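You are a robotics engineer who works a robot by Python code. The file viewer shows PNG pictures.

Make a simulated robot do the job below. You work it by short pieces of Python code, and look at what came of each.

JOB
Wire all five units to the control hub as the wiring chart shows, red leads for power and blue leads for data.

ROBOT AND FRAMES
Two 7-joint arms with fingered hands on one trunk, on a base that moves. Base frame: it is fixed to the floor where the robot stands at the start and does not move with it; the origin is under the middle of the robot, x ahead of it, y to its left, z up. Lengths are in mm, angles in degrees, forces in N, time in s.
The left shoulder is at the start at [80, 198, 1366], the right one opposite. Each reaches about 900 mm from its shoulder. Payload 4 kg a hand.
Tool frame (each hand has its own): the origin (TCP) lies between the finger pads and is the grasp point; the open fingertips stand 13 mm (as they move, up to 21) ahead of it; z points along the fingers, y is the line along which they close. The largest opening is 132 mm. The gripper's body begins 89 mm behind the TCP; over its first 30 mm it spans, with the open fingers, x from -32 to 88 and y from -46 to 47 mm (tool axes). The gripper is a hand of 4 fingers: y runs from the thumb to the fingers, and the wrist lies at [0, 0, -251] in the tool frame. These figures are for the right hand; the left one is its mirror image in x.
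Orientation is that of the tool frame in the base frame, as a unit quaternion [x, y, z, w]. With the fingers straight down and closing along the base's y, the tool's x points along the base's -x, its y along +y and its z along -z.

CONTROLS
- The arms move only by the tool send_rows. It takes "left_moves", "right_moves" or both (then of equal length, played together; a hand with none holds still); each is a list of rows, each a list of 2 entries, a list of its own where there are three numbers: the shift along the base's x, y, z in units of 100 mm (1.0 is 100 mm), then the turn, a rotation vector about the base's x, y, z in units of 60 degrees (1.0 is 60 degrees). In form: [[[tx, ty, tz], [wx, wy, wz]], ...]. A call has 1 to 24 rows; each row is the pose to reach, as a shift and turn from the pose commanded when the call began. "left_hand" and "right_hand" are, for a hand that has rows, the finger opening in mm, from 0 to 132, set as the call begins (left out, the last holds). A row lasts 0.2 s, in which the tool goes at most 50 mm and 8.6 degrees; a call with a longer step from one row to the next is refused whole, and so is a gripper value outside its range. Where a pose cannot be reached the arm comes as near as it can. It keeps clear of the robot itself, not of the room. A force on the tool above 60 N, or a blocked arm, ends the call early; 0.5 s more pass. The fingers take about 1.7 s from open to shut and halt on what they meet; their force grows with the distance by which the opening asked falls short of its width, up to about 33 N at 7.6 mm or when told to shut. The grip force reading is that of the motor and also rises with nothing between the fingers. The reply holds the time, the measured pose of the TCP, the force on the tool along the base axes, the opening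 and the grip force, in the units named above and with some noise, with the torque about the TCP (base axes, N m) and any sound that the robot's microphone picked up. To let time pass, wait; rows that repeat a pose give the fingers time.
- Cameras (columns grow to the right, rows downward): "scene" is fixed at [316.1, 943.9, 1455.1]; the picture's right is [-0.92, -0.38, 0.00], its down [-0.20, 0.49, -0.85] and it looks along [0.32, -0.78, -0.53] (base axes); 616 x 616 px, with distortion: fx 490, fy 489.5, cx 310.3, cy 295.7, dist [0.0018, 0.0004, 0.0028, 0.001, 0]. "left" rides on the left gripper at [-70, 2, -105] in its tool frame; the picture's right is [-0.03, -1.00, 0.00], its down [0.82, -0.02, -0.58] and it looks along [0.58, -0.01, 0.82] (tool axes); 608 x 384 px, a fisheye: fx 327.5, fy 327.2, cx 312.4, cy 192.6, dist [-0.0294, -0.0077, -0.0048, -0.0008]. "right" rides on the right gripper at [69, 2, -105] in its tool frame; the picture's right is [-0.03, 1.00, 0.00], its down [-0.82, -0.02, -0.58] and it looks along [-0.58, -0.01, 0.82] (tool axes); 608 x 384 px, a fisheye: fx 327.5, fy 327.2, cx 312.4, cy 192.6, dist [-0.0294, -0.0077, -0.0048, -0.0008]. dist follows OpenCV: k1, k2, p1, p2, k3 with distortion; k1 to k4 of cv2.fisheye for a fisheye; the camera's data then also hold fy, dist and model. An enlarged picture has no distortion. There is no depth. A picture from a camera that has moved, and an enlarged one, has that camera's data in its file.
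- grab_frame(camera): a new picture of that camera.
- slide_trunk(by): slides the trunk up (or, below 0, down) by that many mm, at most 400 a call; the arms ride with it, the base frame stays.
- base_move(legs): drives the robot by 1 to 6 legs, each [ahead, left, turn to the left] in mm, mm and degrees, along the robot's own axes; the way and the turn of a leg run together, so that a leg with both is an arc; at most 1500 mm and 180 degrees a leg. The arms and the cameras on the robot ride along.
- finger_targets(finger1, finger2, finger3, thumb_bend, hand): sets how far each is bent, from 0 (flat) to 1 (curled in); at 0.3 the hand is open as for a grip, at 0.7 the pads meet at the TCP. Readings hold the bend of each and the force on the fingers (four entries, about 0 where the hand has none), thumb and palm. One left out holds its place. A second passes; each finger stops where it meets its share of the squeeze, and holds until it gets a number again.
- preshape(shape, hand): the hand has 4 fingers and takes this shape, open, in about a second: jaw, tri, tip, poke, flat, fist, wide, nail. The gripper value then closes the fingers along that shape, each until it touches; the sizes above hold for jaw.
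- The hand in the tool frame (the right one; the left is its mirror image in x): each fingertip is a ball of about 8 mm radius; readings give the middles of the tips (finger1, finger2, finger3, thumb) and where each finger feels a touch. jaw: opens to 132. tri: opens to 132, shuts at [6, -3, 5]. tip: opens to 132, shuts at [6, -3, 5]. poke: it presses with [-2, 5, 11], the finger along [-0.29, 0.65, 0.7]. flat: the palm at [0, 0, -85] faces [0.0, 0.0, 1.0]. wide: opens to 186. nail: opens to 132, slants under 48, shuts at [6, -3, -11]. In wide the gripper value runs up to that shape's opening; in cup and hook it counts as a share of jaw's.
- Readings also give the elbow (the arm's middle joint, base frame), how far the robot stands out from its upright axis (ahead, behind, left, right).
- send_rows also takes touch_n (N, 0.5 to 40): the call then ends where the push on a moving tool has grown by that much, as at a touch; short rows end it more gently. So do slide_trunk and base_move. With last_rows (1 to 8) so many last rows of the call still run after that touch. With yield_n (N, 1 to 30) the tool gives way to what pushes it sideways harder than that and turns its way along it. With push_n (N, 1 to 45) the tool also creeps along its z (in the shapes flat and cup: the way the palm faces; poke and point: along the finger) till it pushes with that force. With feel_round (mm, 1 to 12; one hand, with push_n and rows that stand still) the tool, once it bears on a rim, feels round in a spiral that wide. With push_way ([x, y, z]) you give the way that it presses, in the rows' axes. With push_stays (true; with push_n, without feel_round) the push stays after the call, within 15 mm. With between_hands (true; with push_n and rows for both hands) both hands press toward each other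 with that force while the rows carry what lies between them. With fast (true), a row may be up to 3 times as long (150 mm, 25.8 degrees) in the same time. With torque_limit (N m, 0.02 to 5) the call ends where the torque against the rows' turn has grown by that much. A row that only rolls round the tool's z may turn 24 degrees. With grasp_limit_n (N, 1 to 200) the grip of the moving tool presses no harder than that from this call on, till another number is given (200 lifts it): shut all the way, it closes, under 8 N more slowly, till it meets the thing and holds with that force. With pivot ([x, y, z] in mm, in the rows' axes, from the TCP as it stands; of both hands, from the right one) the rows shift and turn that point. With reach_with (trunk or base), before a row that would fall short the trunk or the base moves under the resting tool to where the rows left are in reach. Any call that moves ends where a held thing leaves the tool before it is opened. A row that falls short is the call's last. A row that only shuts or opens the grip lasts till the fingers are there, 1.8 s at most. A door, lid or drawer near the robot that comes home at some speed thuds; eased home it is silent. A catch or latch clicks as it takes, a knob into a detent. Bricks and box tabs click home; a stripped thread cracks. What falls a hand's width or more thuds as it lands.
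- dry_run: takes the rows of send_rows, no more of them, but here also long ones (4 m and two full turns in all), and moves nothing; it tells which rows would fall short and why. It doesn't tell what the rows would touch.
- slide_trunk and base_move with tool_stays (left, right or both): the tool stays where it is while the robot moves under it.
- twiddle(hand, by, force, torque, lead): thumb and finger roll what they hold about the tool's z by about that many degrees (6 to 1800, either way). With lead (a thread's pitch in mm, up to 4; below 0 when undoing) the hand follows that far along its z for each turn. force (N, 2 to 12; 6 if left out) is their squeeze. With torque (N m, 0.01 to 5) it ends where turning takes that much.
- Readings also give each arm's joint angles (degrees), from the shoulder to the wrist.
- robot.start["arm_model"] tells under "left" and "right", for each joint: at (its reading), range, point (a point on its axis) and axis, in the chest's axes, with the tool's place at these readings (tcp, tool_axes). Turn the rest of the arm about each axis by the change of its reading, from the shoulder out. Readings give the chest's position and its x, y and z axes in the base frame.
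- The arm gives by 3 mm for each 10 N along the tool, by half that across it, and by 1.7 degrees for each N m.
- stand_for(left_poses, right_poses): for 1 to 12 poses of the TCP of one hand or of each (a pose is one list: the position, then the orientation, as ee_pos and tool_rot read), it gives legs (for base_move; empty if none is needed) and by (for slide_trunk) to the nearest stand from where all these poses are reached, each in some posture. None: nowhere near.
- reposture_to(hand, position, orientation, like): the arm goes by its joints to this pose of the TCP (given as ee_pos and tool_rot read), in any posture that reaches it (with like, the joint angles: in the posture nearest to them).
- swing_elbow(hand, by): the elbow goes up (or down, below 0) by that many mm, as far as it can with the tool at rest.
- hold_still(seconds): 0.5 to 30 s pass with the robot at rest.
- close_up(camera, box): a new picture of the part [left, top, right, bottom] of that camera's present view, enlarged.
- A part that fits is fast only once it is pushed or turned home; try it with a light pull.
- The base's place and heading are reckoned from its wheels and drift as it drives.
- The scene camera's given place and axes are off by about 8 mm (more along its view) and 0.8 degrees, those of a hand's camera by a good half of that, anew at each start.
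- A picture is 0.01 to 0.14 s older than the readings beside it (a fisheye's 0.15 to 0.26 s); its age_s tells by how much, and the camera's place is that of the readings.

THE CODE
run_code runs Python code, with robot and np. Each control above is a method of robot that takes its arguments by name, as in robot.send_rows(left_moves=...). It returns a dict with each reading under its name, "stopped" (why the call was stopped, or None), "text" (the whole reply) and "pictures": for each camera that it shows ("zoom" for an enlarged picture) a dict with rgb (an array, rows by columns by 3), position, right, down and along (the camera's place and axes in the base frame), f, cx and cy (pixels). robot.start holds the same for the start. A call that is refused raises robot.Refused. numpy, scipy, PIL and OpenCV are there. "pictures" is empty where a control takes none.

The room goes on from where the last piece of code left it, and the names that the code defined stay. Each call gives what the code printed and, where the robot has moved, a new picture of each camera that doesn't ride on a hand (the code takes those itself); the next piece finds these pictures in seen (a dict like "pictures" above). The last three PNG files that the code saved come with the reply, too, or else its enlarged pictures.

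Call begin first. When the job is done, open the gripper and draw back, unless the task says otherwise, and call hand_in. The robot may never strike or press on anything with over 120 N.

Request:
begin()

```text
The code runs in /workdir/runs/start0.
time: 0.0
left_ee_pos: [361.2, 148.3, 986.8]
left_tool_rot: [0.001, 1.0, -0.001, -0.001]
left_wrist_force: [0.0, 0.5, 1.2]
left_wrist_torque: [0.02, 0.01, 0.0]
left_opening: 132.1
left_gripper_force: 0.0
left_shape: jaw
left_bend: [0.3, 0.3, 0.3, 0.3]
left_finger forces: [0.0, 0.0, 0.0, 0.1, 0.1, 0.0]
left_fingertips: [[-18.4, 73.8, 5.2], [18.3, 74.4, 5.2], [18.5, -74.3, 5.4], [-17.9, -74.5, 5.8]]
left_joint angles: [-10.0, -52.3, 85.9, 81.3, 115.4, 153.3, -144.6]
left_elbow: [71.0, 198.8, 1143.5]
right_ee_pos: [374.8, -102.3, 986.9]
right_tool_rot: [0.0, 1.0, 0.0, 0.0]
right_wrist_force: [0.3, 0.5, 0.0]
right_wrist_torque: [0.01, -0.01, -0.01]
right_opening: 131.8
right_gripper_force: 0.0
right_shape: jaw
right_bend: [0.3, 0.3, 0.3, 0.3]
right_finger forces: [0.0, 0.0, 0.0, 0.1, 0.0, 0.1]
right_fingertips: [[17.9, 73.7, 5.3], [-18.2, 73.5, 5.1], [-17.5, -74.2, 4.5], [17.6, -73.7, 5.2]]
right_joint angles: [-18.1, -40.2, 78.1, 80.2, 105.8, 163.9, 33.9]
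right_elbow: [102.5, -189.8, 1127.8]
trunk travel left (down, up): [-775.0, 65.0]
robot x, y, heading: [-1.8, 1.4, -0.2]
stands out: [454.0, 275.0, 282.0, 301.0]
chest position: [1.2, -0.5, 1365.8]
chest axes: [[1.0, 0.0, -0.0009], [0.0, 1.0, -0.0001], [0.0009, 0.0001, 1.0]]
at 0 s; pictures: scene
```

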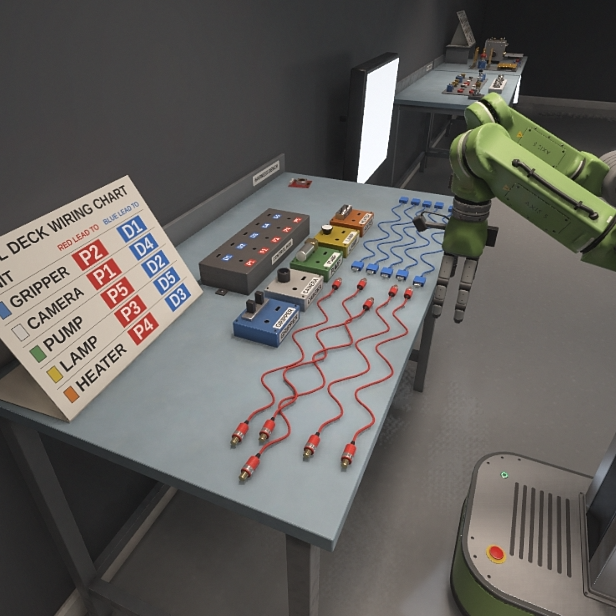

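```python
from PIL import Image
import cv2, json
def save(p,name): Image.fromarray(p['rgb']).save(name)
print(robot.start.keys())
r=robot.close_up(camera='scene',box=[0,170,230,420]); save(r['pictures']['zoom'],'a.png')
r=robot.close_up(camera='scene',box=[190,180,390,380]); save(r['pictures']['zoom'],'b.png')
r=robot.close_up(camera='scene',box=[320,170,470,320]); save(r['pictures']['zoom'],'c.png')
print({k:v for k,v in r['pictures']['zoom'].items() if k!='rgb'}, r['pictures']['zoom']['rgb'].shape)
print(robot.start['arm_model'])
```

```text
dict_keys(['stopped', 'text', 'time', 'left_ee_pos', 'left_tool_rot', 'left_wrist_force', 'left_wrist_torque', 'left_opening', 'left_gripper_force', 'left_shape', 'left_bend', 'left_finger forces', 'left_fingertips', 'left_joint angles', 'left_elbow', 'right_ee_pos', 'right_tool_rot', 'right_wrist_force', 'right_wrist_torque', 'right_opening', 'right_gripper_force', 'right_shape', 'right_bend', 'right_finger forces', 'right_fingertips', 'right_joint angles', 'right_elbow', 'trunk travel left (down, up)', 'robot x, y, heading', 'stands out', 'chest position', 'chest axes', 'pictures', 'arm_model'])
{'position': array([ 316.1,  943.9, 1455.1]), 'right': array([-0.9246, -0.381 ,  0.    ]), 'down': array([-0.2024,  0.4911, -0.8473]), 'along': array([ 0.3228, -0.7834, -0.5311]), 'f': 2006.1, 'cx': -38.8, 'cy': 516.3, 'age_s': 0.03} (616, 616, 3)
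{'left': {'at': [-9.98, -52.28, 85.9, 81.25, 115.43, 153.3, -144.6], 'range': [[-107.0, 107.0], [-66.0, 124.0], [-26.0, 95.0], [2.0, 147.0], [-164.0, 164.0], [-164.0, 164.0], [-172.0, 172.0]], 'point': [[78.6, 197.4, 100.3], [78.7, 197.4, 0.2], [-52.0, 220.4, -102.6], [69.2, 199.1, -222.4], [171.4, 181.2, -213.9], [356.7, 148.5, -126.5], [356.8, 148.5, -196.5]], 'axis': [[-0.0009, -0.0001, 1.0], [-0.1733, -0.9849, -0.0002], [-0.1733, -0.9849, -0.0002], [-0.1733, -0.9849, -0.0002], [-0.8931, 0.1573, -0.4215], [-0.7069, 0.5018, 0.4984], [-0.0019, 0.0008, 1.0]], 'slides': [False, False, False, False, False, False, False], 'tcp': [357.1, 148.3, -377.8], 'tool_axes': [[-1.0, -0.0002, -0.0019], [-0.0002, 1.0, -0.0008], [0.0019, -0.0008, -1.0]]}, 'right': {'at': [-18.11, -40.19, 78.09, 80.16, 105.83, 163.86, 33.94], 'range': [[-107.0, 107.0], [-66.0, 124.0], [-26.0, 95.0], [2.0, 147.0], [-164.0, 164.0], [-164.0, 164.0], [-172.0, 172.0]], 'point': [[78.6, -197.7, 100.2], [78.7, -197.6, 0.2], [-24.2, -231.3, -128.2], [101.0, -190.4, -238.4], [199.0, -158.4, -224.2], [372.9, -101.5, -126.4], [373.0, -101.4, -196.4]], 'axis': [[0.0009, 0.0001, -1.0], [0.3108, -0.9505, 0.0002], [0.3108, -0.9505, 0.0002], [0.3108, -0.9505, 0.0002], [0.8383, 0.2742, 0.4713], [0.7191, 0.4836, -0.4991], [0.0013, 0.0003, -1.0]], 'slides': [False, False, False, False, False, False, False], 'tcp': [373.3, -101.4, -377.8], 'tool_axes': [[-1.0, 0.0001, -0.0013], [0.0001, 1.0, 0.0003], [0.0013, 0.0003, -1.0]]}}
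at 0 s; pictures: a.png, b.png, c.png
```

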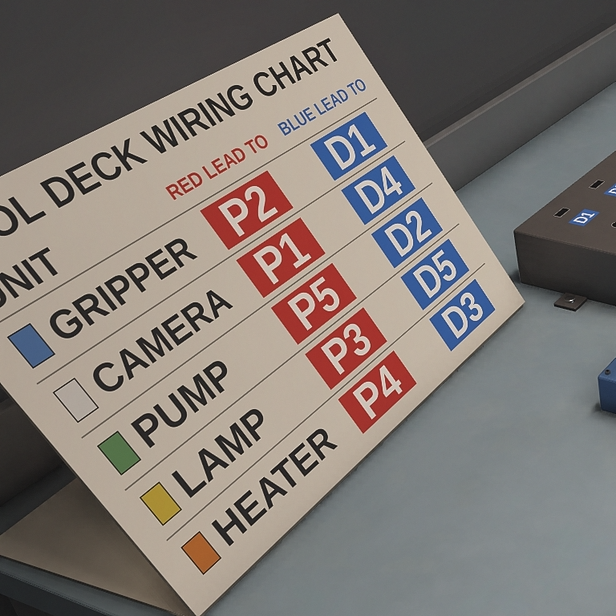

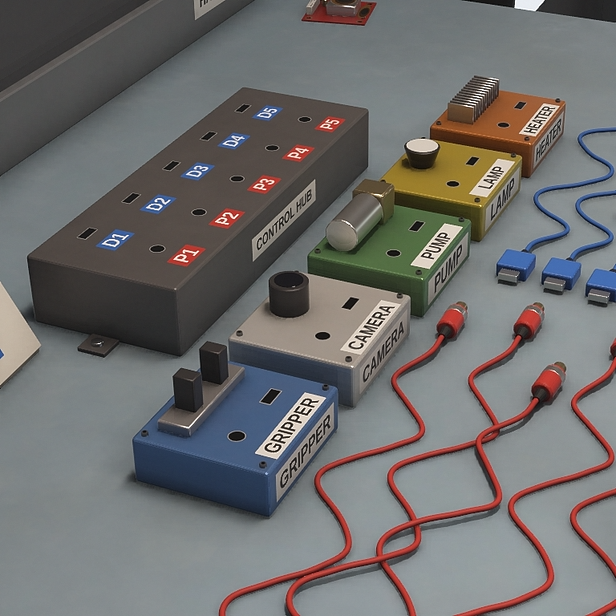

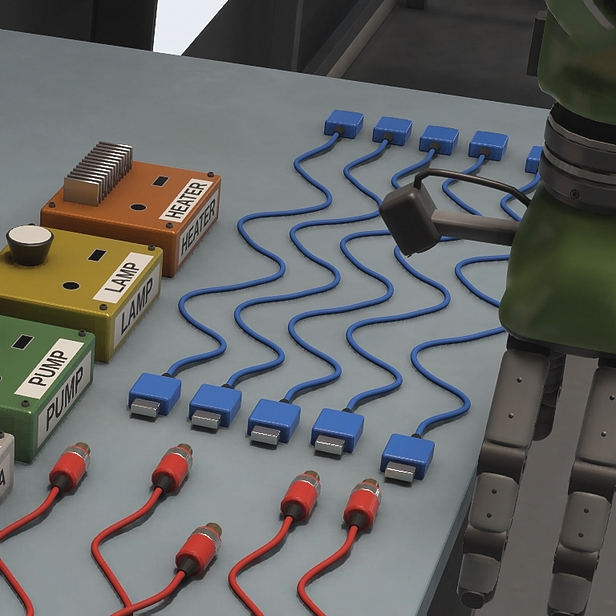

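```python
r=robot.grab_frame(camera='left'); print(r['text']); save(r['pictures']['left'],'a.png'); print({k:v for k,v in r['pictures']['left'].items() if k!='rgb'})
r=robot.grab_frame(camera='right'); save(r['pictures']['right'],'b.png');print({k:v for k,v in r['pictures']['right'].items() if k!='rgb'})
r=robot.close_up(camera='scene',box=[200,260,440,500]); save(r['pictures']['zoom'],'c.png')
```

```text
taken
{'position': array([ 428.7,  151.3, 1091.8]), 'right': array([ 2.570e-02, -9.997e-01,  6.000e-04]), 'down': array([-0.8162, -0.0206,  0.5773]), 'along': array([-0.5771, -0.0153, -0.8165]), 'f': 327.5, 'cx': 312.4, 'cy': 192.6, 'fy': 327.2, 'dist': array([-0.0294, -0.0077, -0.0048, -0.0008]), 'model': 'fisheye', 'age_s': 0.168}
{'position': array([ 306.7, -100.7, 1089.8]), 'right': array([2.580e-02, 9.997e-01, 5.000e-04]), 'down': array([ 0.816 , -0.0214,  0.5776]), 'along': array([ 0.5774, -0.0144, -0.8163]), 'f': 327.5, 'cx': 312.4, 'cy': 192.6, 'fy': 327.2, 'dist': array([-0.0294, -0.0077, -0.0048, -0.0008]), 'model': 'fisheye', 'age_s': 0.229}
at 0 s; pictures: a.png, b.png, c.png
```

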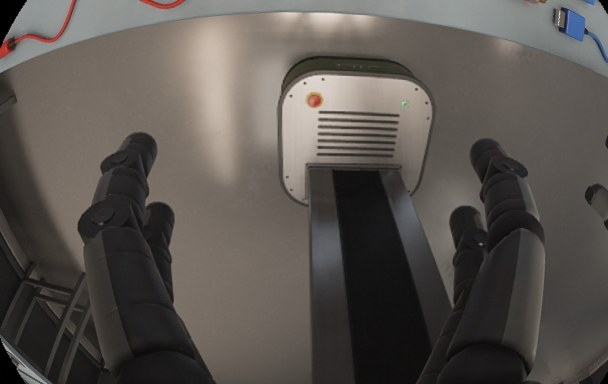

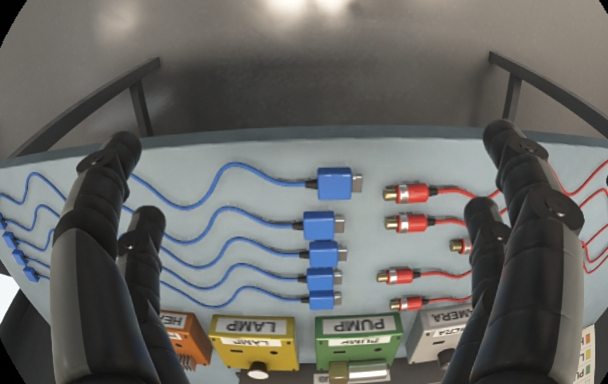

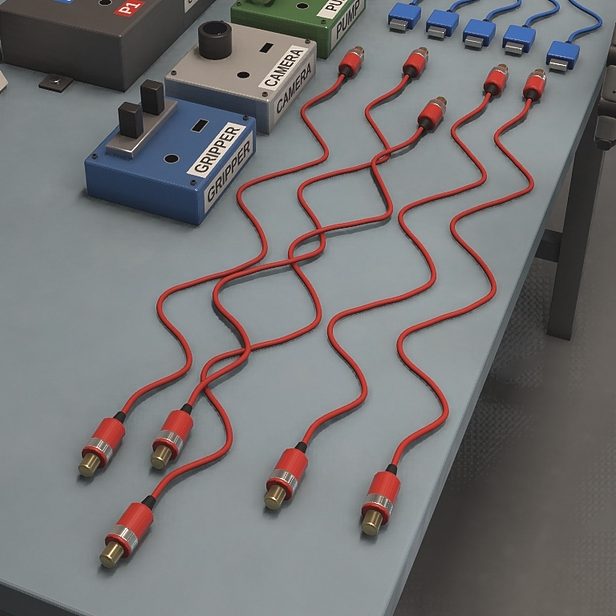

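```python
import time
lib = r'''
import numpy as np, cv2, time
from PIL import Image, ImageDraw
from scipy.spatial.transform import Rotation as Ro
from scipy.optimize import least_squares
def save(p,name):
    Image.fromarray(p['rgb'] if isinstance(p,dict) else p).save(name)
def camR(p):
    M=np.array([p['right'],p['down'],p['along']],float).T
    u,s,vt=np.linalg.svd(M); return u@vt
def ray_c(p,uv):
    uv=np.array(uv,float).reshape(-1,1,2)
    K=np.array([[p['f'],0,p['cx']],[0,p.get('fy',p['f']),p['cy']],[0,0,1.]])
    if p.get('model')=='fisheye':
        n=cv2.fisheye.undistortPoints(uv,K,np.array(p['dist'],float))
    elif 'dist' in p:
        n=cv2.undistortPoints(uv,K,np.array(p['dist'],float))
    else:
        n=(uv-[p['cx'],p['cy']])/[K[0,0],K[1,1]]
    d=np.c_[n.reshape(-1,2),np.ones(len(n))]
    return d/np.linalg.norm(d,axis=1)[:,None]
def ray(p,uv):
    d=(ray_c(p,uv)@camR(p).T)
    return np.array(p['position'],float), d[0] if len(d)==1 else d
def proj(p,X):
    X=np.array(X,float).reshape(-1,3)
    c=(X-p['position'])@camR(p)
    fx=p['f'];fy=p.get('fy',fx)
    if p.get('model')=='fisheye':
        r=np.hypot(c[:,0],c[:,1])+1e-9; th=np.arctan2(r,c[:,2]); k=p['dist']
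        td=th*(1+k[0]*th**2+k[1]*th**4+k[2]*th**6+k[3]*th**8)
        o=np.c_[fx*td*c[:,0]/r+p['cx'],fy*td*c[:,1]/r+p['cy']]
    elif 'dist' in p:
        K=np.array([[fx,0,p['cx']],[0,fy,p['cy']],[0,0,1.]])
        o=cv2.projectPoints(c,np.zeros(3),np.zeros(3),K,np.array(p['dist'],float))[0].reshape(-1,2)
    else:
        o=np.c_[fx*c[:,0]/c[:,2]+p['cx'],fy*c[:,1]/c[:,2]+p['cy']]
    return o[0] if len(o)==1 else o
def onz(p,uv,z):
    o,d=ray(p,uv); d=np.atleast_2d(d)
    X=o+d*((z-o[2])/d[:,2])[:,None]
    return X[0] if len(X)==1 else X
def tri(*obs):
    A=np.zeros((3,3));b=np.zeros(3);R=[]
    for p,uv in obs:
        o,d=ray(p,uv);M=np.eye(3)-np.outer(d,d);A+=M;b+=M@o;R.append((M,o))
    X=np.linalg.solve(A,b)
    return X,[round(float(np.linalg.norm(M@(X-o))),2) for M,o in R]
'''
open('lib.py','w').write(lib); exec(lib)
np.set_printoptions(precision=2,suppress=True,linewidth=160)
S0=robot.start['pictures']['scene']
R0=robot.grab_frame(camera='right')['pictures']['right']
zc=robot.close_up(camera='scene',box=[320,170,470,320])['pictures']['zoom']
print(tri((zc,(407,449)),(R0,(335,183))))
print(tri((zc,(155,388)),(R0,(321,299))))
print(tri((zc,(362,505)),(R0,(415,192))))
print(tri((zc,(68,465)),(R0,(413,304))))
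print({k:v for k,v in S0.items() if k!='rgb'})
```

```text
(array([458.3 , -86.41, 867.61]), [3.01, 3.01])
(array([616.59, -99.46, 868.06]), [2.91, 2.91])
(array([468.96, -16.15, 867.35]), [2.68, 2.68])
(array([632.92,  12.31, 871.25]), [2.6, 2.6])
{'position': array([ 316.1,  943.9, 1455.1]), 'right': array([-0.92, -0.38,  0.  ]), 'down': array([-0.2 ,  0.49, -0.85]), 'along': array([ 0.32, -0.78, -0.53]), 'f': 490.0, 'cx': 310.3, 'cy': 295.7, 'fy': 489.5, 'dist': array([0., 0., 0., 0., 0.]), 'model': 'radial', 'age_s': 0.03}
at 0 s; pictures: 009_zoom.png
```

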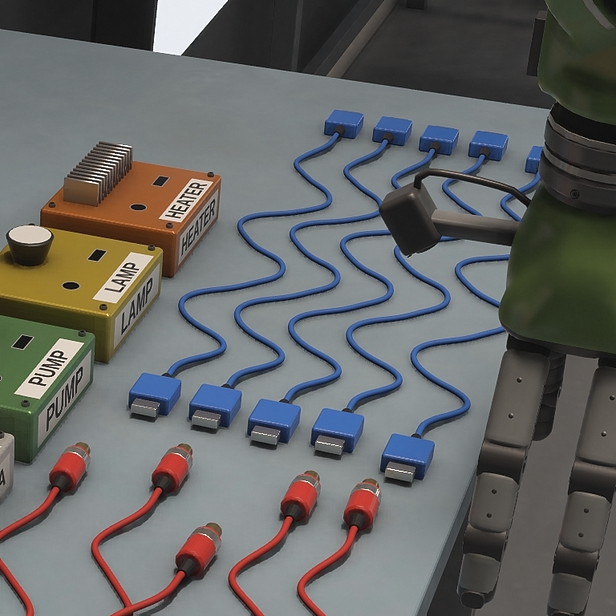

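```python
lib2 = r'''
ST={'r':robot.start}
LOG=[]
def upd(r):
    if 'right_ee_pos' in r: ST['r']=r
    return r
def pose(h):
    r=ST['r']; return np.array(r[h+'_ee_pos'],float),Ro.from_quat(r[h+'_tool_rot'])
def brief(h=None,r=None):
    r=r or ST['r']
    for k in ([h] if h else ['left','right']):
        Rm=Ro.from_quat(r[k+'_tool_rot']).as_matrix()
        print(k,'t',r['time'],'pos',r[k+'_ee_pos'],'z',Rm[:,2].round(3).tolist(),'y',Rm[:,1].round(3).tolist(),'F',r[k+'_wrist_force'],'T',r[k+'_wrist_torque'],'open',r[k+'_opening'],'gf',r[k+'_gripper_force'],'ff',r[k+'_finger forces'],'J',r[k+'_joint angles'],'stop',r['stopped'])
def RZY(z,y):
    z=np.array(z,float);z/=np.linalg.norm(z);y=np.array(y,float);y-=z*(y@z);y/=np.linalg.norm(y)
    return Ro.from_matrix(np.c_[np.cross(y,z),y,z])
CMD={}
def rows_to(p0,R0,p1,R1,step=40,astep=7.5,nmin=1):
    d=np.array(p1,float)-p0; w=(R1*R0.inv()).as_rotvec(degrees=True)
    n=int(max(nmin,np.ceil(np.linalg.norm(d)/step),np.ceil(np.linalg.norm(w)/astep)))
    return d,w,n
'''
open('lib2.py','w').write(lib2); exec(lib2)
for n,uv,z in [('tabNL',(332,546),858),('tabFR',(286,172),858),('tabFL',(0,402),858),('chart1',(70,422),858),('chart2',(203,292),858),('hub1',(249,295),858),('hub2',(199,283),858),('hub3',(310,236),858),
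  ('grip',(278,347),858),('heater',(363,237),858),('r1',(240,433),866),('r2',(267,430),866),('r3',(250,467),866),('r4',(311,445),866),('r5',(348,455),866),('b1',(404,200),866),('b5',(440,205),866),('lampstand',(362,182),858),('redthing',(299,184),858)]:
    print(n,onz(S0,uv,z))
for s in ['tip','tri','nail']:
    r=upd(robot.preshape(shape=s,hand='right')); print(s,r['right_fingertips'],r['right_opening'],r['right_bend'])
    r=upd(robot.send_rows(right_moves=[[[0,0,0],[0,0,0]]]*2,right_hand=20)); print(r['right_fingertips'],r['right_opening'],r['right_bend'], r['pictures'].keys())
    save(robot.grab_frame(camera='right')['pictures']['right'],s+'.png')
print(r['text'])
```

```text
tabNL [427.33 602.49 858.  ]
tabFR [1108.37 -732.59  858.  ]
tabFL [1039.2   579.07  858.  ]
chart1 [893.46 568.74 858.  ]
chart2 [915.86 142.98 858.  ]
hub1 [810.57 114.05 858.  ]
hub2 [947.49 111.5  858.  ]
hub3 [ 802.07 -233.15  858.  ]
grip [665.34 262.98 858.  ]
heater [ 660.44 -284.34  858.  ]
r1 [621.86 490.41 866.  ]
r2 [585.59 468.85 866.  ]
r3 [576.81 541.15 866.  ]
r4 [510.27 470.05 866.  ]
r5 [452.24 466.42 866.  ]
b1 [ 615.48 -592.42  866.  ]
b5 [ 498.36 -593.16  866.  ]
lampstand [ 802.94 -732.87  858.  ]
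redthing [1007.07 -625.44  858.  ]
tip [[17.9, 73.7, 5.3], [-18.2, 73.5, 5.1], [-17.5, -74.2, 4.5], [17.6, -73.7, 5.2]] 131.8 [0.3, 0.3, 0.3, 0.3]
[[18.2, 18.0, 5.3], [-18.2, 17.5, 4.8], [-17.8, -17.8, 4.3], [18.0, -17.9, 5.0]] 20.2 [0.64, 0.64, 0.64, 0.64] dict_keys([])
tri [[17.7, 73.1, 6.8], [-18.6, 73.1, 5.7], [-17.5, -73.0, 6.1], [17.6, -74.8, 5.5]] 125.3 [0.31, 0.31, 0.31, 0.32]
[[19.4, 15.6, 5.5], [-18.3, 15.6, 4.9], [-18.1, -15.8, 5.0], [19.3, -17.1, 4.8]] 17.8 [0.66, 0.66, 0.66, 0.64] dict_keys([])
nail [[17.8, 73.4, 6.2], [-18.6, 72.7, 6.6], [-17.2, -73.1, 6.6], [17.9, -72.9, 6.4]] 125.1 [0.3, 0.3, 0.3, 0.32]
[[17.5, 16.9, -11.5], [-18.0, 16.8, -11.1], [-18.3, -16.5, -11.1], [18.1, -18.1, -11.2]] 20.3 [0.7, 0.7, 0.7, 0.54] dict_keys([])
time: 11.4
left_ee_pos: [361.2, 148.0, 986.3]
left_tool_rot: [0.001, 1.0, -0.001, -0.002]
left_wrist_force: [-0.1, -0.4, 0.7]
left_mean force: [0.03, 0.09, 0.01]
left_wrist_torque: [0.04, -0.03, 0.0]
left_opening: 132.1
left_gripper_force: 0.0
left_shape: jaw
left_bend: [0.3, 0.3, 0.3, 0.3]
left_finger forces: [0.1, 0.0, 0.0, 0.0, 0.0, 0.0]
left_fingertips: [[-18.4, 73.8, 5.2], [18.3, 74.4, 5.2], [18.5, -74.3, 5.4], [-17.9, -74.5, 5.8]]
left_joint angles: [-10.0, -52.2, 85.8, 81.2, 115.5, 153.3, -144.5]
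left_elbow: [70.1, 198.5, 1142.2]
right_ee_pos: [374.7, -100.2, 986.4]
right_tool_rot: [0.0, 1.0, 0.0, -0.001]
right_wrist_force: [-0.2, -0.4, -0.1]
right_mean force: [-0.04, -0.09, -0.04]
right_wrist_torque: [0.02, -0.02, -0.02]
right_opening: 20.3
right_gripper_force: 0.2
right_shape: nail
right_bend: [0.7, 0.7, 0.7, 0.54]
right_finger forces: [0.1, 0.1, 0.0, 0.1, 0.0, 0.0]
right_fingertips: [[17.5, 16.9, -11.5], [-18.0, 16.8, -11.1], [-18.3, -16.5, -11.1], [18.1, -18.1, -11.2]]
right_joint angles: [-18.1, -40.5, 78.4, 80.1, 105.7, 164.0, 33.8]
right_elbow: [102.8, -190.7, 1127.0]
right joints allow a turn about the tool's z of: [130.0, -220.0]
trunk travel left (down, up): [-775.0, 65.0]
robot x, y, heading: [-1.8, 1.4, -0.2]
stands out: [454.0, 275.0, 282.0, 301.0]
chest position: [1.2, -0.5, 1365.8]
chest axes: [[1.0, 0.0, -0.0009], [0.0, 1.0, -0.0001], [0.0009, 0.0001, 1.0]]
at 11 s; pictures: scene, tip.png, tri.png, nail.png
```

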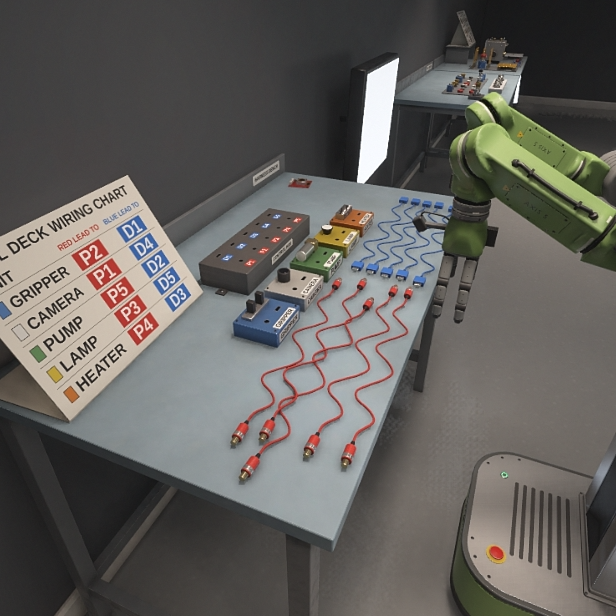

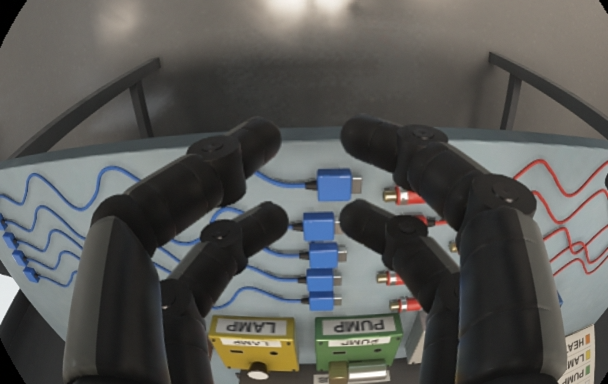

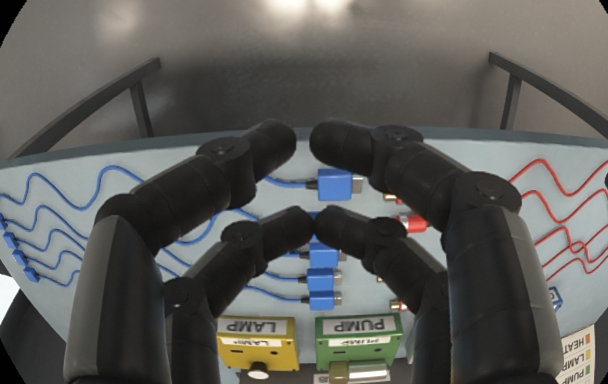

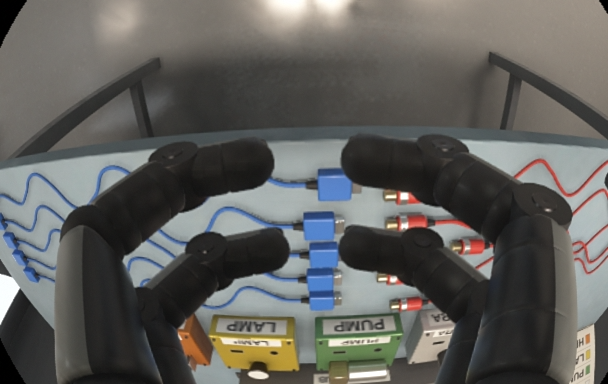

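```python
Z0=[[0,0,0],[0,0,0]]
ims=[]
for s in ['jaw','tip','tri']:
    r=upd(robot.preshape(shape=s,hand='right'))
    for o in [30,15,0]:
        r=upd(robot.send_rows(right_moves=[Z0]*2,right_hand=o)); r=upd(robot.hold_still(seconds=1.0)); print(s,o,r['right_fingertips'],r['right_opening'],r['right_bend'],r['right_gripper_force'],r['right_finger forces'])
        if o<30: ims.append(robot.grab_frame(camera='right')['pictures']['right']['rgb'])
save(np.vstack([np.hstack(ims[i:i+2]) for i in (0,2,4)]),'a.png')
r=upd(robot.preshape(shape='jaw',hand='right'))
ims=[]
for b in [0.0,0.15,0.3,0.45,0.6]:
    r=upd(robot.finger_targets(finger2=b,finger3=b,hand='right')); r=upd(robot.hold_still(seconds=0.7)); print(b,r['right_fingertips'],r['right_opening'],r['right_bend'])
    if b==0: ims.append(robot.grab_frame(camera='right')['pictures']['right']['rgb'])
r=upd(robot.finger_targets(finger3=0.3,hand='right'))
for b in [0.7,0.8,0.9,1.0]:
    r=upd(robot.finger_targets(finger2=b,hand='right')); r=upd(robot.hold_still(seconds=0.7)); print(b,r['right_fingertips'],r['right_opening'],r['right_bend'])
ims.append(robot.grab_frame(camera='right')['pictures']['right']['rgb'])
save(np.hstack(ims),'b.png')
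print(r['text'])
```

```text
jaw 30 [[17.8, 22.5, 4.9], [-18.3, 22.4, 4.6], [-18.0, -22.6, 5.3], [18.6, -22.9, 4.8]] 29.2 [0.61, 0.61, 0.61, 0.61] 0.0 [0.0, 0.1, 0.0, 0.0, 0.0, 0.1]
jaw 15 [[17.8, 15.5, 6.6], [-17.9, 15.6, 4.7], [-18.8, -15.0, 5.1], [17.4, -16.2, 4.0]] 14.6 [0.65, 0.66, 0.66, 0.66] 0.0 [0.0, 0.0, 0.0, 0.0, 0.0, 0.0]
jaw 0 [[19.0, 5.5, 4.8], [-17.6, 4.0, 3.6], [-17.6, -3.5, 3.9], [18.8, -4.4, 3.7]] 0.0 [0.71, 0.72, 0.72, 0.71] 32.7 [0.0, 0.0, 0.0, 0.0, 0.1, 0.1]
tip 30 [[17.7, 22.9, 5.7], [-18.1, 23.7, 4.9], [-18.5, -23.5, 5.0], [17.9, -23.2, 6.4]] 28.8 [0.61, 0.61, 0.61, 0.61] 0.1 [0.1, 0.1, 0.1, 0.0, 0.0, 0.0]
tip 15 [[17.6, 15.4, 5.2], [-18.0, 15.0, 5.3], [-18.4, -15.3, 4.7], [19.0, -15.7, 5.0]] 14.5 [0.66, 0.66, 0.66, 0.65] 0.0 [0.1, 0.1, 0.0, 0.0, 0.0, 0.0]
tip 0 [[18.6, 4.0, 4.5], [-17.7, 4.2, 4.6], [-17.3, -4.2, 4.2], [18.7, -4.9, 4.2]] 0.0 [0.72, 0.72, 0.72, 0.71] 33.2 [0.0, 0.0, 0.0, 0.1, 0.0, 0.0]
tri 30 [[17.3, 22.3, 4.7], [-17.9, 22.9, 5.1], [-18.0, -22.8, 5.0], [18.2, -22.8, 5.7]] 29.0 [0.61, 0.61, 0.61, 0.61] 0.0 [0.0, 0.0, 0.0, 0.0, 0.0, 0.0]
tri 15 [[18.4, 16.1, 4.8], [-17.9, 15.1, 4.8], [-17.2, -15.0, 5.5], [17.9, -15.8, 4.9]] 14.9 [0.65, 0.66, 0.66, 0.65] 0.1 [0.0, 0.0, 0.0, 0.0, 0.0, 0.0]
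tri 0 [[18.4, 3.7, 3.9], [-18.6, 4.4, 5.6], [-17.5, -3.4, 4.5], [18.4, -4.4, 3.8]] 0.1 [0.72, 0.72, 0.72, 0.71] 32.9 [0.1, 0.0, 0.0, 0.0, 0.0, 0.0]
0.0 [[17.7, 74.0, 5.3], [-18.2, 103.3, -12.7], [-17.6, -102.8, -13.1], [17.5, -76.1, 4.4]] 134.8 [0.3, 0.0, 0.0, 0.12]
0.15 [[17.7, 74.0, 5.3], [-18.2, 90.0, -3.0], [-17.9, -90.5, -3.5], [17.5, -76.1, 4.4]] 134.9 [0.3, 0.15, 0.15, 0.16]
0.3 [[17.7, 74.0, 5.3], [-18.7, 73.8, 5.1], [-18.0, -73.9, 4.9], [17.5, -76.1, 4.4]] 134.9 [0.3, 0.3, 0.3, 0.25]
0.45 [[17.7, 74.0, 5.3], [-18.1, 49.9, 4.7], [-18.1, -49.7, 5.1], [17.5, -76.1, 4.4]] 134.9 [0.3, 0.45, 0.45, 0.31]
0.6 [[17.7, 74.0, 5.3], [-18.6, 25.1, 4.7], [-17.5, -25.9, 4.9], [17.5, -76.1, 4.4]] 135.0 [0.3, 0.6, 0.6, 0.32]
0.7 [[17.7, 74.0, 5.3], [-17.9, 7.8, 5.2], [-18.8, -73.9, 5.0], [17.8, -76.7, 5.1]] 134.6 [0.3, 0.7, 0.3, 0.31]
0.8 [[17.7, 74.0, 5.3], [-17.8, -8.5, -9.0], [-18.8, -73.9, 5.0], [17.8, -76.7, 5.1]] 134.6 [0.3, 0.8, 0.3, 0.31]
0.9 [[17.7, 74.0, 5.3], [-18.0, -17.4, -25.6], [-18.8, -73.9, 5.0], [17.8, -76.7, 5.1]] 134.8 [0.3, 0.9, 0.3, 0.32]
1.0 [[17.7, 74.0, 5.3], [-18.4, -22.2, -44.7], [-18.8, -73.9, 5.0], [17.8, -76.7, 5.1]] 134.8 [0.3, 1.0, 0.3, 0.32]
time: 55.7
left_ee_pos: [361.2, 148.0, 986.3]
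left_tool_rot: [0.001, 1.0, -0.001, -0.002]
left_wrist_force: [0.7, -0.5, -0.1]
left_mean force: [0.09, 0.0, 0.01]
left_wrist_torque: [0.01, 0.01, 0.0]
left_opening: 132.1
left_gripper_force: 0.1
left_shape: jaw
left_bend: [0.3, 0.3, 0.3, 0.3]
left_finger forces: [0.0, 0.0, 0.0, 0.0, 0.0, 0.0]
left_fingertips: [[-18.4, 73.8, 5.2], [18.3, 74.4, 5.2], [18.5, -74.3, 5.4], [-17.9, -74.5, 5.8]]
left_joint angles: [-10.0, -52.2, 85.8, 81.2, 115.5, 153.3, -144.5]
left_elbow: [68.9, 198.2, 1142.9]
right_ee_pos: [374.6, -100.2, 986.4]
right_tool_rot: [0.0, 1.0, 0.0, -0.001]
right_wrist_force: [0.5, 0.5, 0.5]
right_mean force: [0.32, -0.14, -0.09]
right_wrist_torque: [0.0, -0.02, 0.0]
right_opening: 134.8
right_gripper_force: 0.1
right_shape: fingers
right_bend: [0.3, 1.0, 0.3, 0.32]
right_finger forces: [0.1, 0.1, 0.0, 0.0, 0.1, 0.0]
right_fingertips: [[17.7, 74.0, 5.3], [-18.4, -22.2, -44.7], [-18.8, -73.9, 5.0], [17.8, -76.7, 5.1]]
right_joint angles: [-18.1, -40.5, 78.4, 80.1, 105.7, 164.0, 33.8]
right_elbow: [102.8, -190.7, 1127.0]
trunk travel left (down, up): [-775.0, 65.0]
robot x, y, heading: [-1.8, 1.4, -0.2]
stands out: [454.0, 275.0, 282.0, 301.0]
chest position: [1.2, -0.5, 1365.8]
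chest axes: [[1.0, 0.0, -0.0009], [0.0, 1.0, -0.0001], [0.0009, 0.0001, 1.0]]
at 56 s; pictures: scene, a.png, b.png
```

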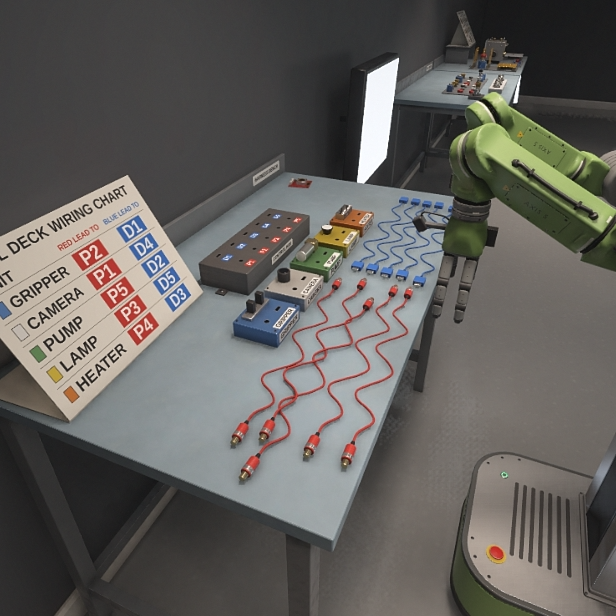

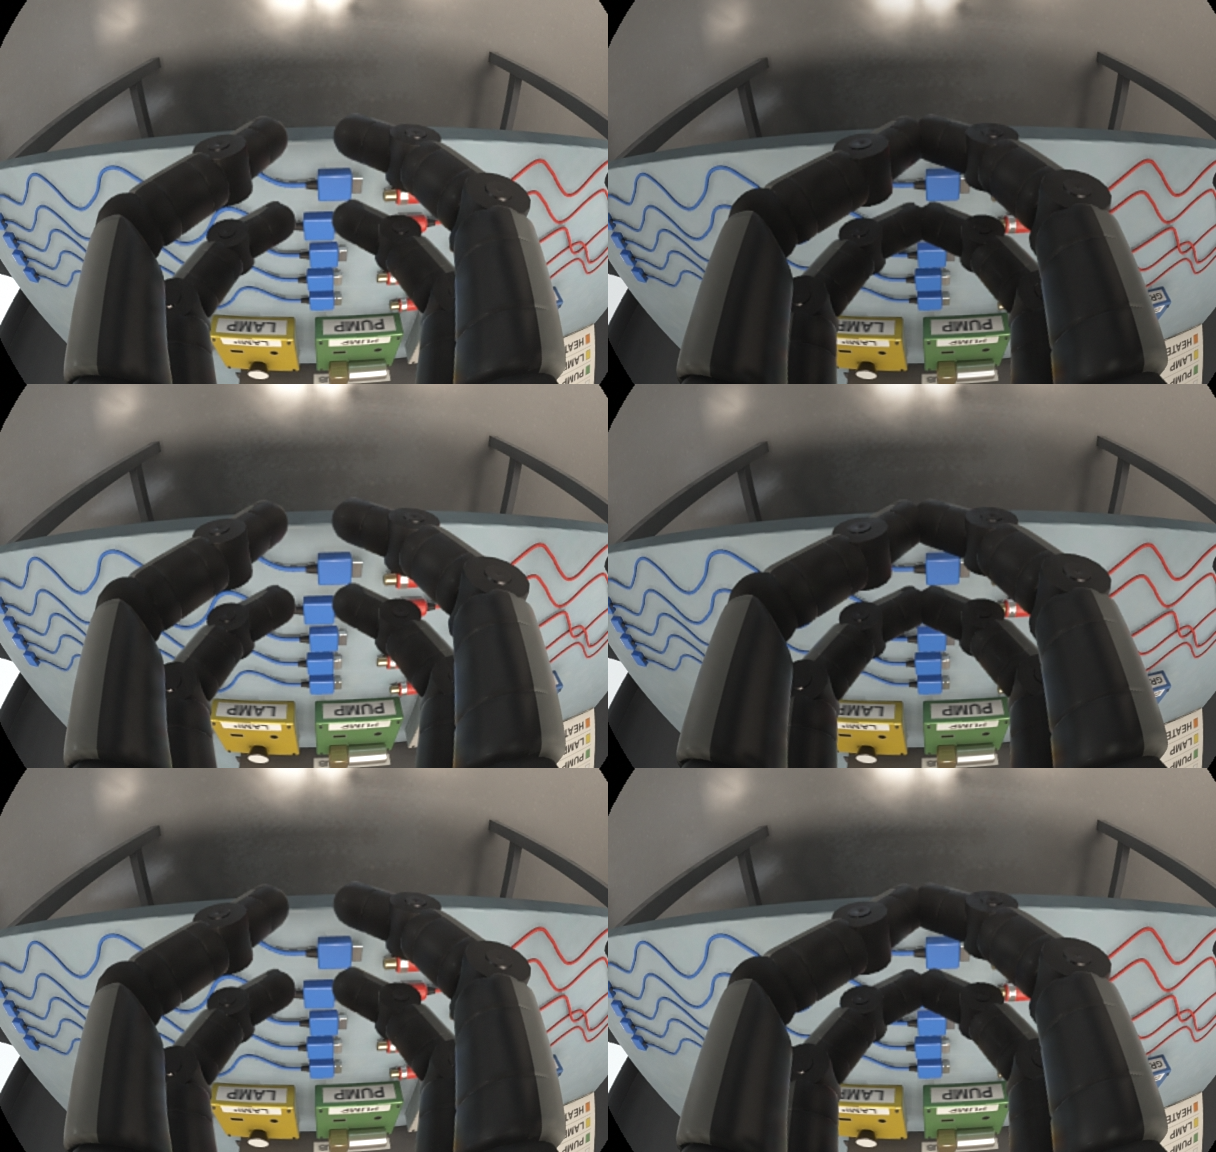

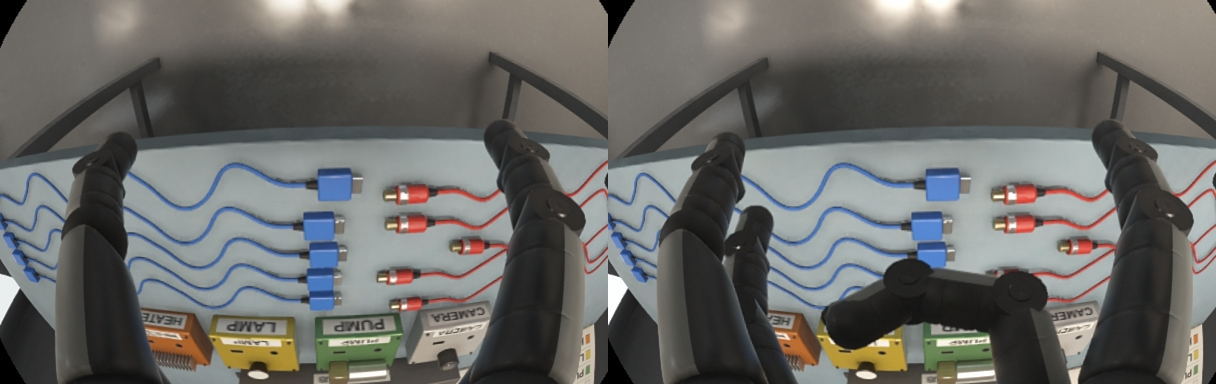

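```python
r=upd(robot.finger_targets(finger2=0.3,hand='right')); r=upd(robot.preshape(shape='jaw',hand='right'))
lib3=r'''
AM=robot.start['arm_model']
def fk(h,q,full=False):
    m=AM[h]; R=np.eye(3); t=np.zeros(3); pts=[];axs=[]
    for i in range(7):
        a=np.array(m['axis'][i]);a=a/np.linalg.norm(a);p=np.array(m['point'][i])
        pts.append(R@p+t);axs.append(R@a)
        th=np.radians(q[i]-m['at'][i]);K=np.array([[0,-a[2],a[1]],[a[2],0,-a[0]],[-a[1],a[0],0]])
        Ri=np.eye(3)+np.sin(th)*K+(1-np.cos(th))*K@K
        t=R@(p-Ri@p)+t; R=R@Ri
    P=R@np.array(m['tcp'])+t; Rt=R@np.array(m['tool_axes']).T
    return (P,Rt,np.array(pts),np.array(axs)) if full else (P,Rt)
def chest():
    r=ST['r']; return np.array(r['chest position']),np.array(r['chest axes']).T
def ik(h,P,R,q0,ch=None,w=0.02):
    c,C=ch or chest(); Pc=C.T@(np.array(P)-c); Rc=C.T@R.as_matrix(); rg=np.array(AM[h]['range'])
    q0=np.clip(q0,rg[:,0]+3.1,rg[:,1]-3.1)
    def f(q):
        p,Rt=fk(h,q); return np.r_[p-Pc,Ro.from_matrix(Rt@Rc.T).as_rotvec()*300,w*(q-q0)]
    s=least_squares(f,q0,bounds=(rg[:,0]+3,rg[:,1]-3),max_nfev=60)
    return s.x,np.linalg.norm(s.fun[:6])
def iks(h,P,R,ch=None,n=10):
    out=[];rs=np.random.RandomState(0)
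    for i in range(n):
        q0=np.array([0,-10,50,60,0,0,0.])+np.r_[0,0,0,0,rs.uniform(-150,150),(1 if i%2 else -1)*rs.uniform(50,150),rs.uniform(-150,150)]
        q,e=ik(h,P,R,q0,ch)
        if e<1 and not any(np.abs(q-o)[4:].max()<40 for o in out): out.append(q)
    return out
SG={'right':1,'left':-1}
def Rplug(h,t,wdir_cam,b):
    """tool rotation for plug tip direction t; back = unit vector (normal to t) toward the wrist; b angle tool z to plug"""
    t=np.array(t,float);t/=np.linalg.norm(t);w=np.array(wdir_cam,float);w-=t*(w@t);w/=np.linalg.norm(w)
    b=np.radians(b); z=np.cos(b)*t-np.sin(b)*w; xc=-np.sin(b)*t-np.cos(b)*w
    x=xc*SG[h]; return Ro.from_matrix(np.c_[x,np.cross(z,x),z])
'''
open('lib3.py','w').write(lib3); exec(lib3)
print(fk('right',r['right_joint angles'])[0]+chest()[0], r['right_ee_pos'])
for bx,cz in [(120,1300)]:
  ch=(np.array([bx,0,cz]),np.eye(3))
  for h,n,P,R in [('right','hubD1',(905,60,945),Rplug('right',(0,0,-1),(-1,0,0),65)),('right','hubD5',(905,-180,945),Rplug('right',(0,0,-1),(-1,0,0),65)),
    ('right','gripD',(700,190,930),Rplug('right',(0,0,-1),(-1,0,0),65)),('right','heatD',(700,-350,930),Rplug('right',(0,0,-1),(-1,0,0),65)),
    ('right','bin',(460,-100,866),Rplug('right',(0,1,0),(0,0,1),65)),('right','bin',(616,-100,866),Rplug('right',(0,1,0),(0,0,1),65)),('right','bout',(460,-580,866),Rplug('right',(0,-1,0),(0,0,1),65)),('right','bout',(616,-580,866),Rplug('right',(0,-1,0),(0,0,1),65)),
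    ('left','hubP5',(850,-180,945),Rplug('left',(0,0,-1),(-1,0,0),65)),('left','rin',(470,0,866),Rplug('left',(0,-1,0),(0,0,1),65)),('left','rout',(470,470,866),Rplug('left',(0,1,0),(0,0,1),65))]:
    print(h,n,P,[q.round().tolist() for q in iks(h,P,R,ch)])
```

```text
[ 373.81 -102.17  988.79] [374.7, -100.2, 986.4]
right hubD1 (905, 60, 945) [[-28.0, 32.0, 14.0, 47.0, -30.0, -46.0, 150.0], [-28.0, 28.0, 47.0, 5.0, 113.0, 35.0, -33.0]]
right hubD5 (905, -180, 945) [[-2.0, 10.0, 33.0, 56.0, 7.0, -40.0, 104.0]]
right gripD (700, 190, 930) [[-55.0, 2.0, 59.0, 27.0, 100.0, 67.0, -33.0], [-55.0, 3.0, 72.0, 5.0, -49.0, -63.0, -169.0]]
right heatD (700, -350, 930) [[29.0, -29.0, 48.0, 84.0, 52.0, -55.0, 64.0], [29.0, -50.0, 92.0, 44.0, -141.0, 41.0, -158.0]]
right bin (460, -100, 866) [[2.0, -32.0, 39.0, 108.0, 90.0, -150.0, -108.0], [2.0, -42.0, 56.0, 97.0, 152.0, 141.0, -47.0]]
right bin (616, -100, 866) [[1.0, -2.0, 36.0, 77.0, 82.0, -142.0, -116.0], [1.0, -8.0, 51.0, 65.0, 155.0, 136.0, -44.0]]
right bout (460, -580, 866) [[47.0, -16.0, 51.0, 75.0, 19.0, -112.0, -14.0], [47.0, -11.0, 41.0, 83.0, 125.0, 115.0, 91.0]]
right bout (616, -580, 866) [[33.0, 13.0, 40.0, 49.0, 13.0, -107.0, -1.0], [33.0, 17.0, 31.0, 57.0, 124.0, 110.0, 108.0]]
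left hubP5 (850, -180, 945) [[-42.0, 46.0, -3.0, 47.0, -40.0, -56.0, 169.0], [-42.0, 39.0, 33.0, 5.0, 101.0, 48.0, -22.0]]
left rin (470, 0, 866) [[-19.0, -27.0, 39.0, 103.0, 74.0, -134.0, -103.0], [-19.0, -33.0, 50.0, 96.0, 158.0, 129.0, -20.0]]
left rout (470, 470, 866) [[32.0, -30.0, 55.0, 86.0, 19.0, -120.0, 4.0], [32.0, -21.0, 39.0, 97.0, 114.0, 126.0, 97.0]]
at 58 s; pictures: scene
```

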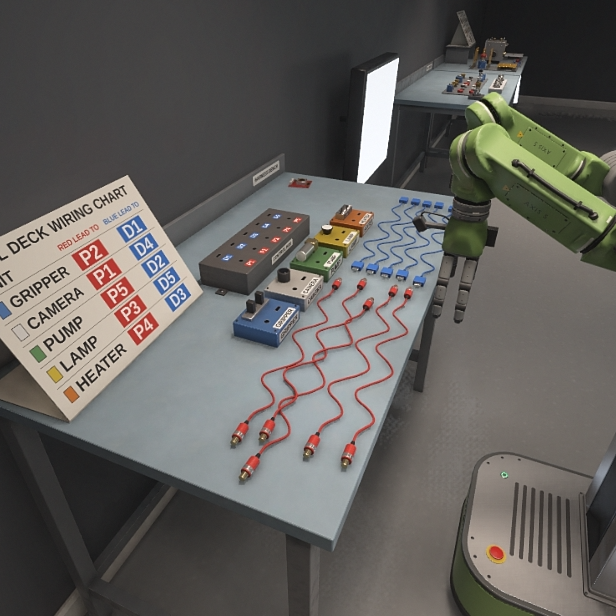

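```python
lib4=r'''
def move(h,P=None,R=None,step=40,astep=7.5,hold=0,grip=None,**kw):
    """straight move of the TCP; rows are relative to the commanded pose, tracked in CMD"""
    p0,R0=CMD.get(h) or pose(h)
    P=p0 if P is None else np.array(P,float); R=R0 if R is None else R
    d,w,n=rows_to(p0,R0,P,R,step,astep)
    k=0; r=None
    while k<n:
        m=min(n-k,24-hold)
        rows=[[(d*(i+1)/n/100).tolist(),(w*(i+1)/n/60).tolist()] for i in range(m)]
        if k+m==n: rows+= [rows[-1]]*hold
        a={h+'_moves':rows}
        if grip is not None and k==0: a[h+'_hand']=grip
        r=upd(robot.send_rows(**a,**kw)); k+=m
        if r['stopped']:
            CMD.pop(h,None); print('STOP',r['stopped']); return r
    CMD[h]=(P,R)
    pm,Rm=pose(h)
    if np.linalg.norm(pm-P)>6 or (Rm*R.inv()).magnitude()>np.radians(3):
        print('OFF',pm-P,np.degrees((Rm*R.inv()).magnitude()),[l for l in r['text'].split('\n') if 'short' in l or 'reach' in l]); CMD.pop(h,None)
    return r
def repo(h,P,R,like):
    r=upd(robot.reposture_to(hand=h,position=[float(v) for v in P],orientation=R.as_quat().tolist(),like=[float(v) for v in like])); CMD.pop(h,None); return r
def grab(h):
    p=robot.grab_frame(camera=h)['pictures'][h]
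    if h!='scene': p['tcp']=pose(h)
    return p
def zoom(h,box):
    return robot.close_up(camera=h,box=[int(v) for v in box])['pictures']['zoom']
'''
open('lib4.py','w').write(lib4); exec(lib4)
move('right',(375,-220,1060)); brief('right')
move('left',(361,220,1060)); brief('left')
Rr=Rplug('right',(1,0,0),(0,0,1),65); Rl=Rplug('left',(1,0,0),(0,0,1),65)
print(iks('right',(480,-220,1080),Rr)); print(iks('left',(480,220,1080),Rl))
```

```text
OFF [ -0.1  51.6 -32.7] 0.8102760497984728 ['right hand out of reach, approached as far as the arm can: row 3 (row 3: joint 3, 6 at its end (1 is at the shoulder); short by 25.0 mm and 0.0 degrees)']
right t 58.9 pos [374.9, -168.4, 1027.3] z [0.012, 0.002, -1.0] y [-0.0, 1.0, 0.002] F [-1.1, -0.2, -0.2] T [-0.02, 0.0, 0.02] open 131.5 gf 0.0 ff [0.0, 0.1, 0.0, 0.0, 0.0, 0.0] J [-5.6, -52.0, 94.4, 76.4, 105.1, 164.6, 20.6] stop None
OFF [ -4.3 -33.8 -33.6] 0.7063868120499253 ['left hand out of reach, approached as far as the arm can: row 2 (row 2: joint 3, 6 at its end (1 is at the shoulder); short by 13.0 mm and 0.0 degrees)']
left t 60.3 pos [356.7, 186.2, 1026.4] z [0.008, 0.0, -1.0] y [0.0, 1.0, 0.0] F [0.4, 0.3, 0.3] T [0.02, 0.0, -0.01] open 132.1 gf 0.1 ff [0.0, 0.1, 0.1, 0.0, 0.0, 0.1] J [-2.5, -58.7, 95.7, 81.1, 107.6, 161.9, -159.9] stop None
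[array([   4.24,  -27.47,   67.45,   96.37,   59.79, -145.13,  -35.27]), array([  4.24, -21.57,  59.17, 101.91, 117.92, 152.63,  22.92])]
[array([   4.47,  -27.4 ,   67.43,   96.32,   59.91, -145.14,  -35.42]), array([  4.47, -21.54,  59.16, 101.86, 118.05, 152.61,  22.79])]
at 60 s; pictures: scene
```

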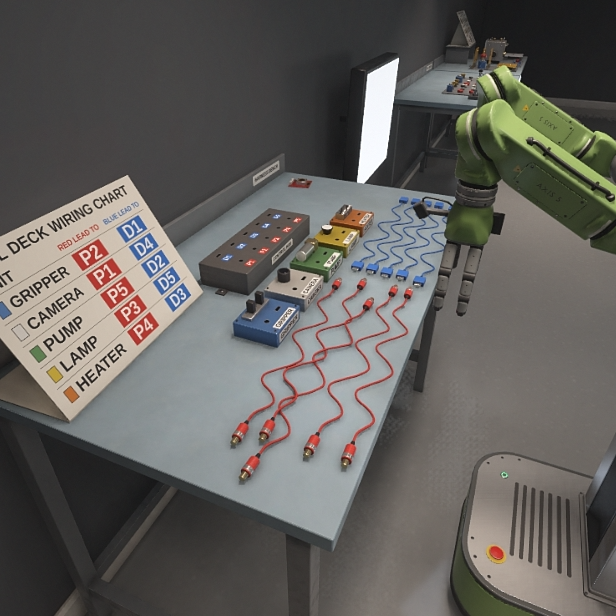

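```python
lib5=r'''
def Rplug(h,t,w,b):
    t=np.array(t,float);t/=np.linalg.norm(t);w=np.array(w,float);w-=t*(w@t);w/=np.linalg.norm(w)
    b=np.radians(b); z=np.cos(b)*t-np.sin(b)*w; xc=np.sin(b)*t+np.cos(b)*w
    x=xc*SG[h]; return Ro.from_matrix(np.c_[x,np.cross(z,x),z])
def Rdown(h,yaw=0,b=0):
    a=np.radians(yaw); return Rplug(h,(0,0,-1),(-np.cos(a),-np.sin(a),0),b)
def Rpick(h,yaw,b):
    a=np.radians(yaw); return Rplug(h,(np.cos(a),np.sin(a),0),(0,0,1),b)
'''
open('lib5.py','w').write(lib5); exec(lib5)
for bx,cz in [(150,1366)]:
  ch=(np.array([bx,0,cz]),np.eye(3))
  for h,n,P,R in [('right','hubD1',(890,60,945),Rdown('right',0,30)),('right','hubD5',(890,-180,945),Rdown('right',0,30)),
    ('right','gripD',(690,190,930),Rdown('right',0,30)),('right','heatD',(690,-270,930),Rdown('right',0,30)),
    ('right','bin',(460,-100,880),Rpick('right',90,30)),('right','bin',(616,-100,880),Rpick('right',90,30)),('right','bout',(460,-580,880),Rpick('right',-90,30)),('right','bout',(616,-580,880),Rpick('right',-90,30)),
    ('left','hubP5',(840,-180,945),Rdown('left',0,30)),('left','rin',(470,0,880),Rpick('left',-90,30)),('left','rout',(470,470,880),Rpick('left',90,30))]:
    print(h,n,P,[q.round().tolist() for q in iks(h,P,R,ch) if q[5]>0])
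```

```text
right hubD1 (890, 60, 945) [[-26.0, 49.0, 10.0, 31.0, 145.0, 74.0, 98.0]]
right hubD5 (890, -180, 945) [[-2.0, 26.0, 28.0, 47.0, 155.0, 83.0, 68.0]]
right gripD (690, 190, 930) [[-49.0, 20.0, 29.0, 53.0, 128.0, 97.0, 109.0]]
right heatD (690, -270, 930) [[12.0, -20.0, 44.0, 87.0, 156.0, 99.0, 48.0]]
right bin (460, -100, 880) []
right bin (616, -100, 880) []
right bout (460, -580, 880) [[35.0, -43.0, 70.0, 49.0, 101.0, 62.0, -23.0]]
right bout (616, -580, 880) [[23.0, -5.0, 51.0, 31.0, 96.0, 75.0, -21.0]]
left hubP5 (840, -180, 945) [[-38.0, 70.0, -10.0, 19.0, 140.0, 66.0, 118.0]]
left rin (470, 0, 880) [[5.0, -53.0, 73.0, 55.0, -153.0, 105.0, 132.0]]
left rout (470, 470, 880) [[13.0, -47.0, 62.0, 64.0, 93.0, 87.0, -22.0]]
at 60 s; pictures: none, as the robot has not moved
```

```python
for bx,cz in [(120,1300)]:
  ch=(np.array([bx,0,cz]),np.eye(3))
  for h,n,P,R in [('right','hubD1',(890,60,945),Rdown('right',0,30)),('right','hubD5',(890,-180,945),Rdown('right',0,30)),
    ('right','gripD',(690,190,930),Rdown('right',0,30)),('right','heatD',(690,-270,930),Rdown('right',0,30)),
    ('right','bin',(460,-100,880),Rpick('right',90,30)),('right','bin',(616,-100,880),Rpick('right',90,30)),('right','bout',(460,-580,880),Rpick('right',-90,30)),('right','bout',(616,-580,880),Rpick('right',-90,30)),
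    ('right','fwd',(600,-200,880),Rpick('right',0,30)),('right','vert',(500,-100,880),Rpick('right',90,90)),('right','vert',(500,-580,880),Rpick('right',-90,90)),
    ('right','rin',(470,0,880),Rpick('right',-90,30)),
    ('left','hubP5',(840,-180,945),Rdown('left',0,30)),('left','rin',(470,0,880),Rpick('left',-90,30)),('left','rout',(470,470,880),Rpick('left',90,30))]:
    print(h,n,P,[q.round().tolist() for q in sorted(iks(h,P,R,ch,n=12),key=lambda q:q[5])])
```

```text
right hubD1 (890, 60, 945) [[-25.0, 61.0, 6.0, 26.0, 9.0, -77.0, -41.0], [-25.0, 61.0, 5.0, 27.0, 145.0, 78.0, 95.0]]
right hubD5 (890, -180, 945) [[-2.0, 35.0, 27.0, 43.0, 26.0, -90.0, -62.0], [-2.0, 35.0, 27.0, 44.0, 152.0, 90.0, 65.0]]
right gripD (690, 190, 930) [[-47.0, 23.0, 37.0, 46.0, 11.0, -103.0, -13.0], [-47.0, 26.0, 30.0, 52.0, 125.0, 105.0, 100.0]]
right heatD (690, -270, 930) [[11.0, -12.0, 48.0, 85.0, 42.0, -112.0, -63.0], [11.0, -12.0, 48.0, 85.0, 149.0, 112.0, 44.0]]
right bin (460, -100, 880) [[25.0, -50.0, 81.0, 55.0, 110.0, -140.0, 37.0]]
right bin (616, -100, 880) [[16.0, -7.0, 57.0, 38.0, 105.0, -129.0, 36.0]]
right bout (460, -580, 880) [[32.0, -42.0, 72.0, 58.0, 104.0, 73.0, -37.0]]
right bout (616, -580, 880) [[22.0, -3.0, 54.0, 36.0, -35.0, -83.0, -165.0], [22.0, -3.0, 56.0, 34.0, 97.0, 83.0, -32.0]]
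right fwd (600, -200, 880) [[1.0, -49.0, 38.0, 105.0, 11.0, -40.0, 99.0]]
right vert (500, -100, 880) [[-18.0, -46.0, 86.0, 67.0, 51.0, -136.0, 69.0], [-18.0, -29.0, 58.0, 89.0, 109.0, 161.0, 126.0]]
right vert (500, -580, 880) [[52.0, 19.0, 23.0, 72.0, 63.0, -151.0, -169.0], [52.0, 3.0, 74.0, 20.0, 41.0, -120.0, 169.0], [52.0, 4.0, 62.0, 37.0, 133.0, 129.0, -98.0]]
right rin (470, 0, 880) []
left hubP5 (840, -180, 945) []
left rin (470, 0, 880) [[4.0, -44.0, 60.0, 76.0, 99.0, -117.0, 39.0], [4.0, -53.0, 77.0, 62.0, -157.0, 112.0, 138.0]]
left rout (470, 470, 880) [[11.0, -46.0, 66.0, 70.0, -30.0, -96.0, -157.0], [11.0, -47.0, 68.0, 69.0, 91.0, 96.0, -35.0]]
at 60 s; pictures: none, as the robot has not moved
```

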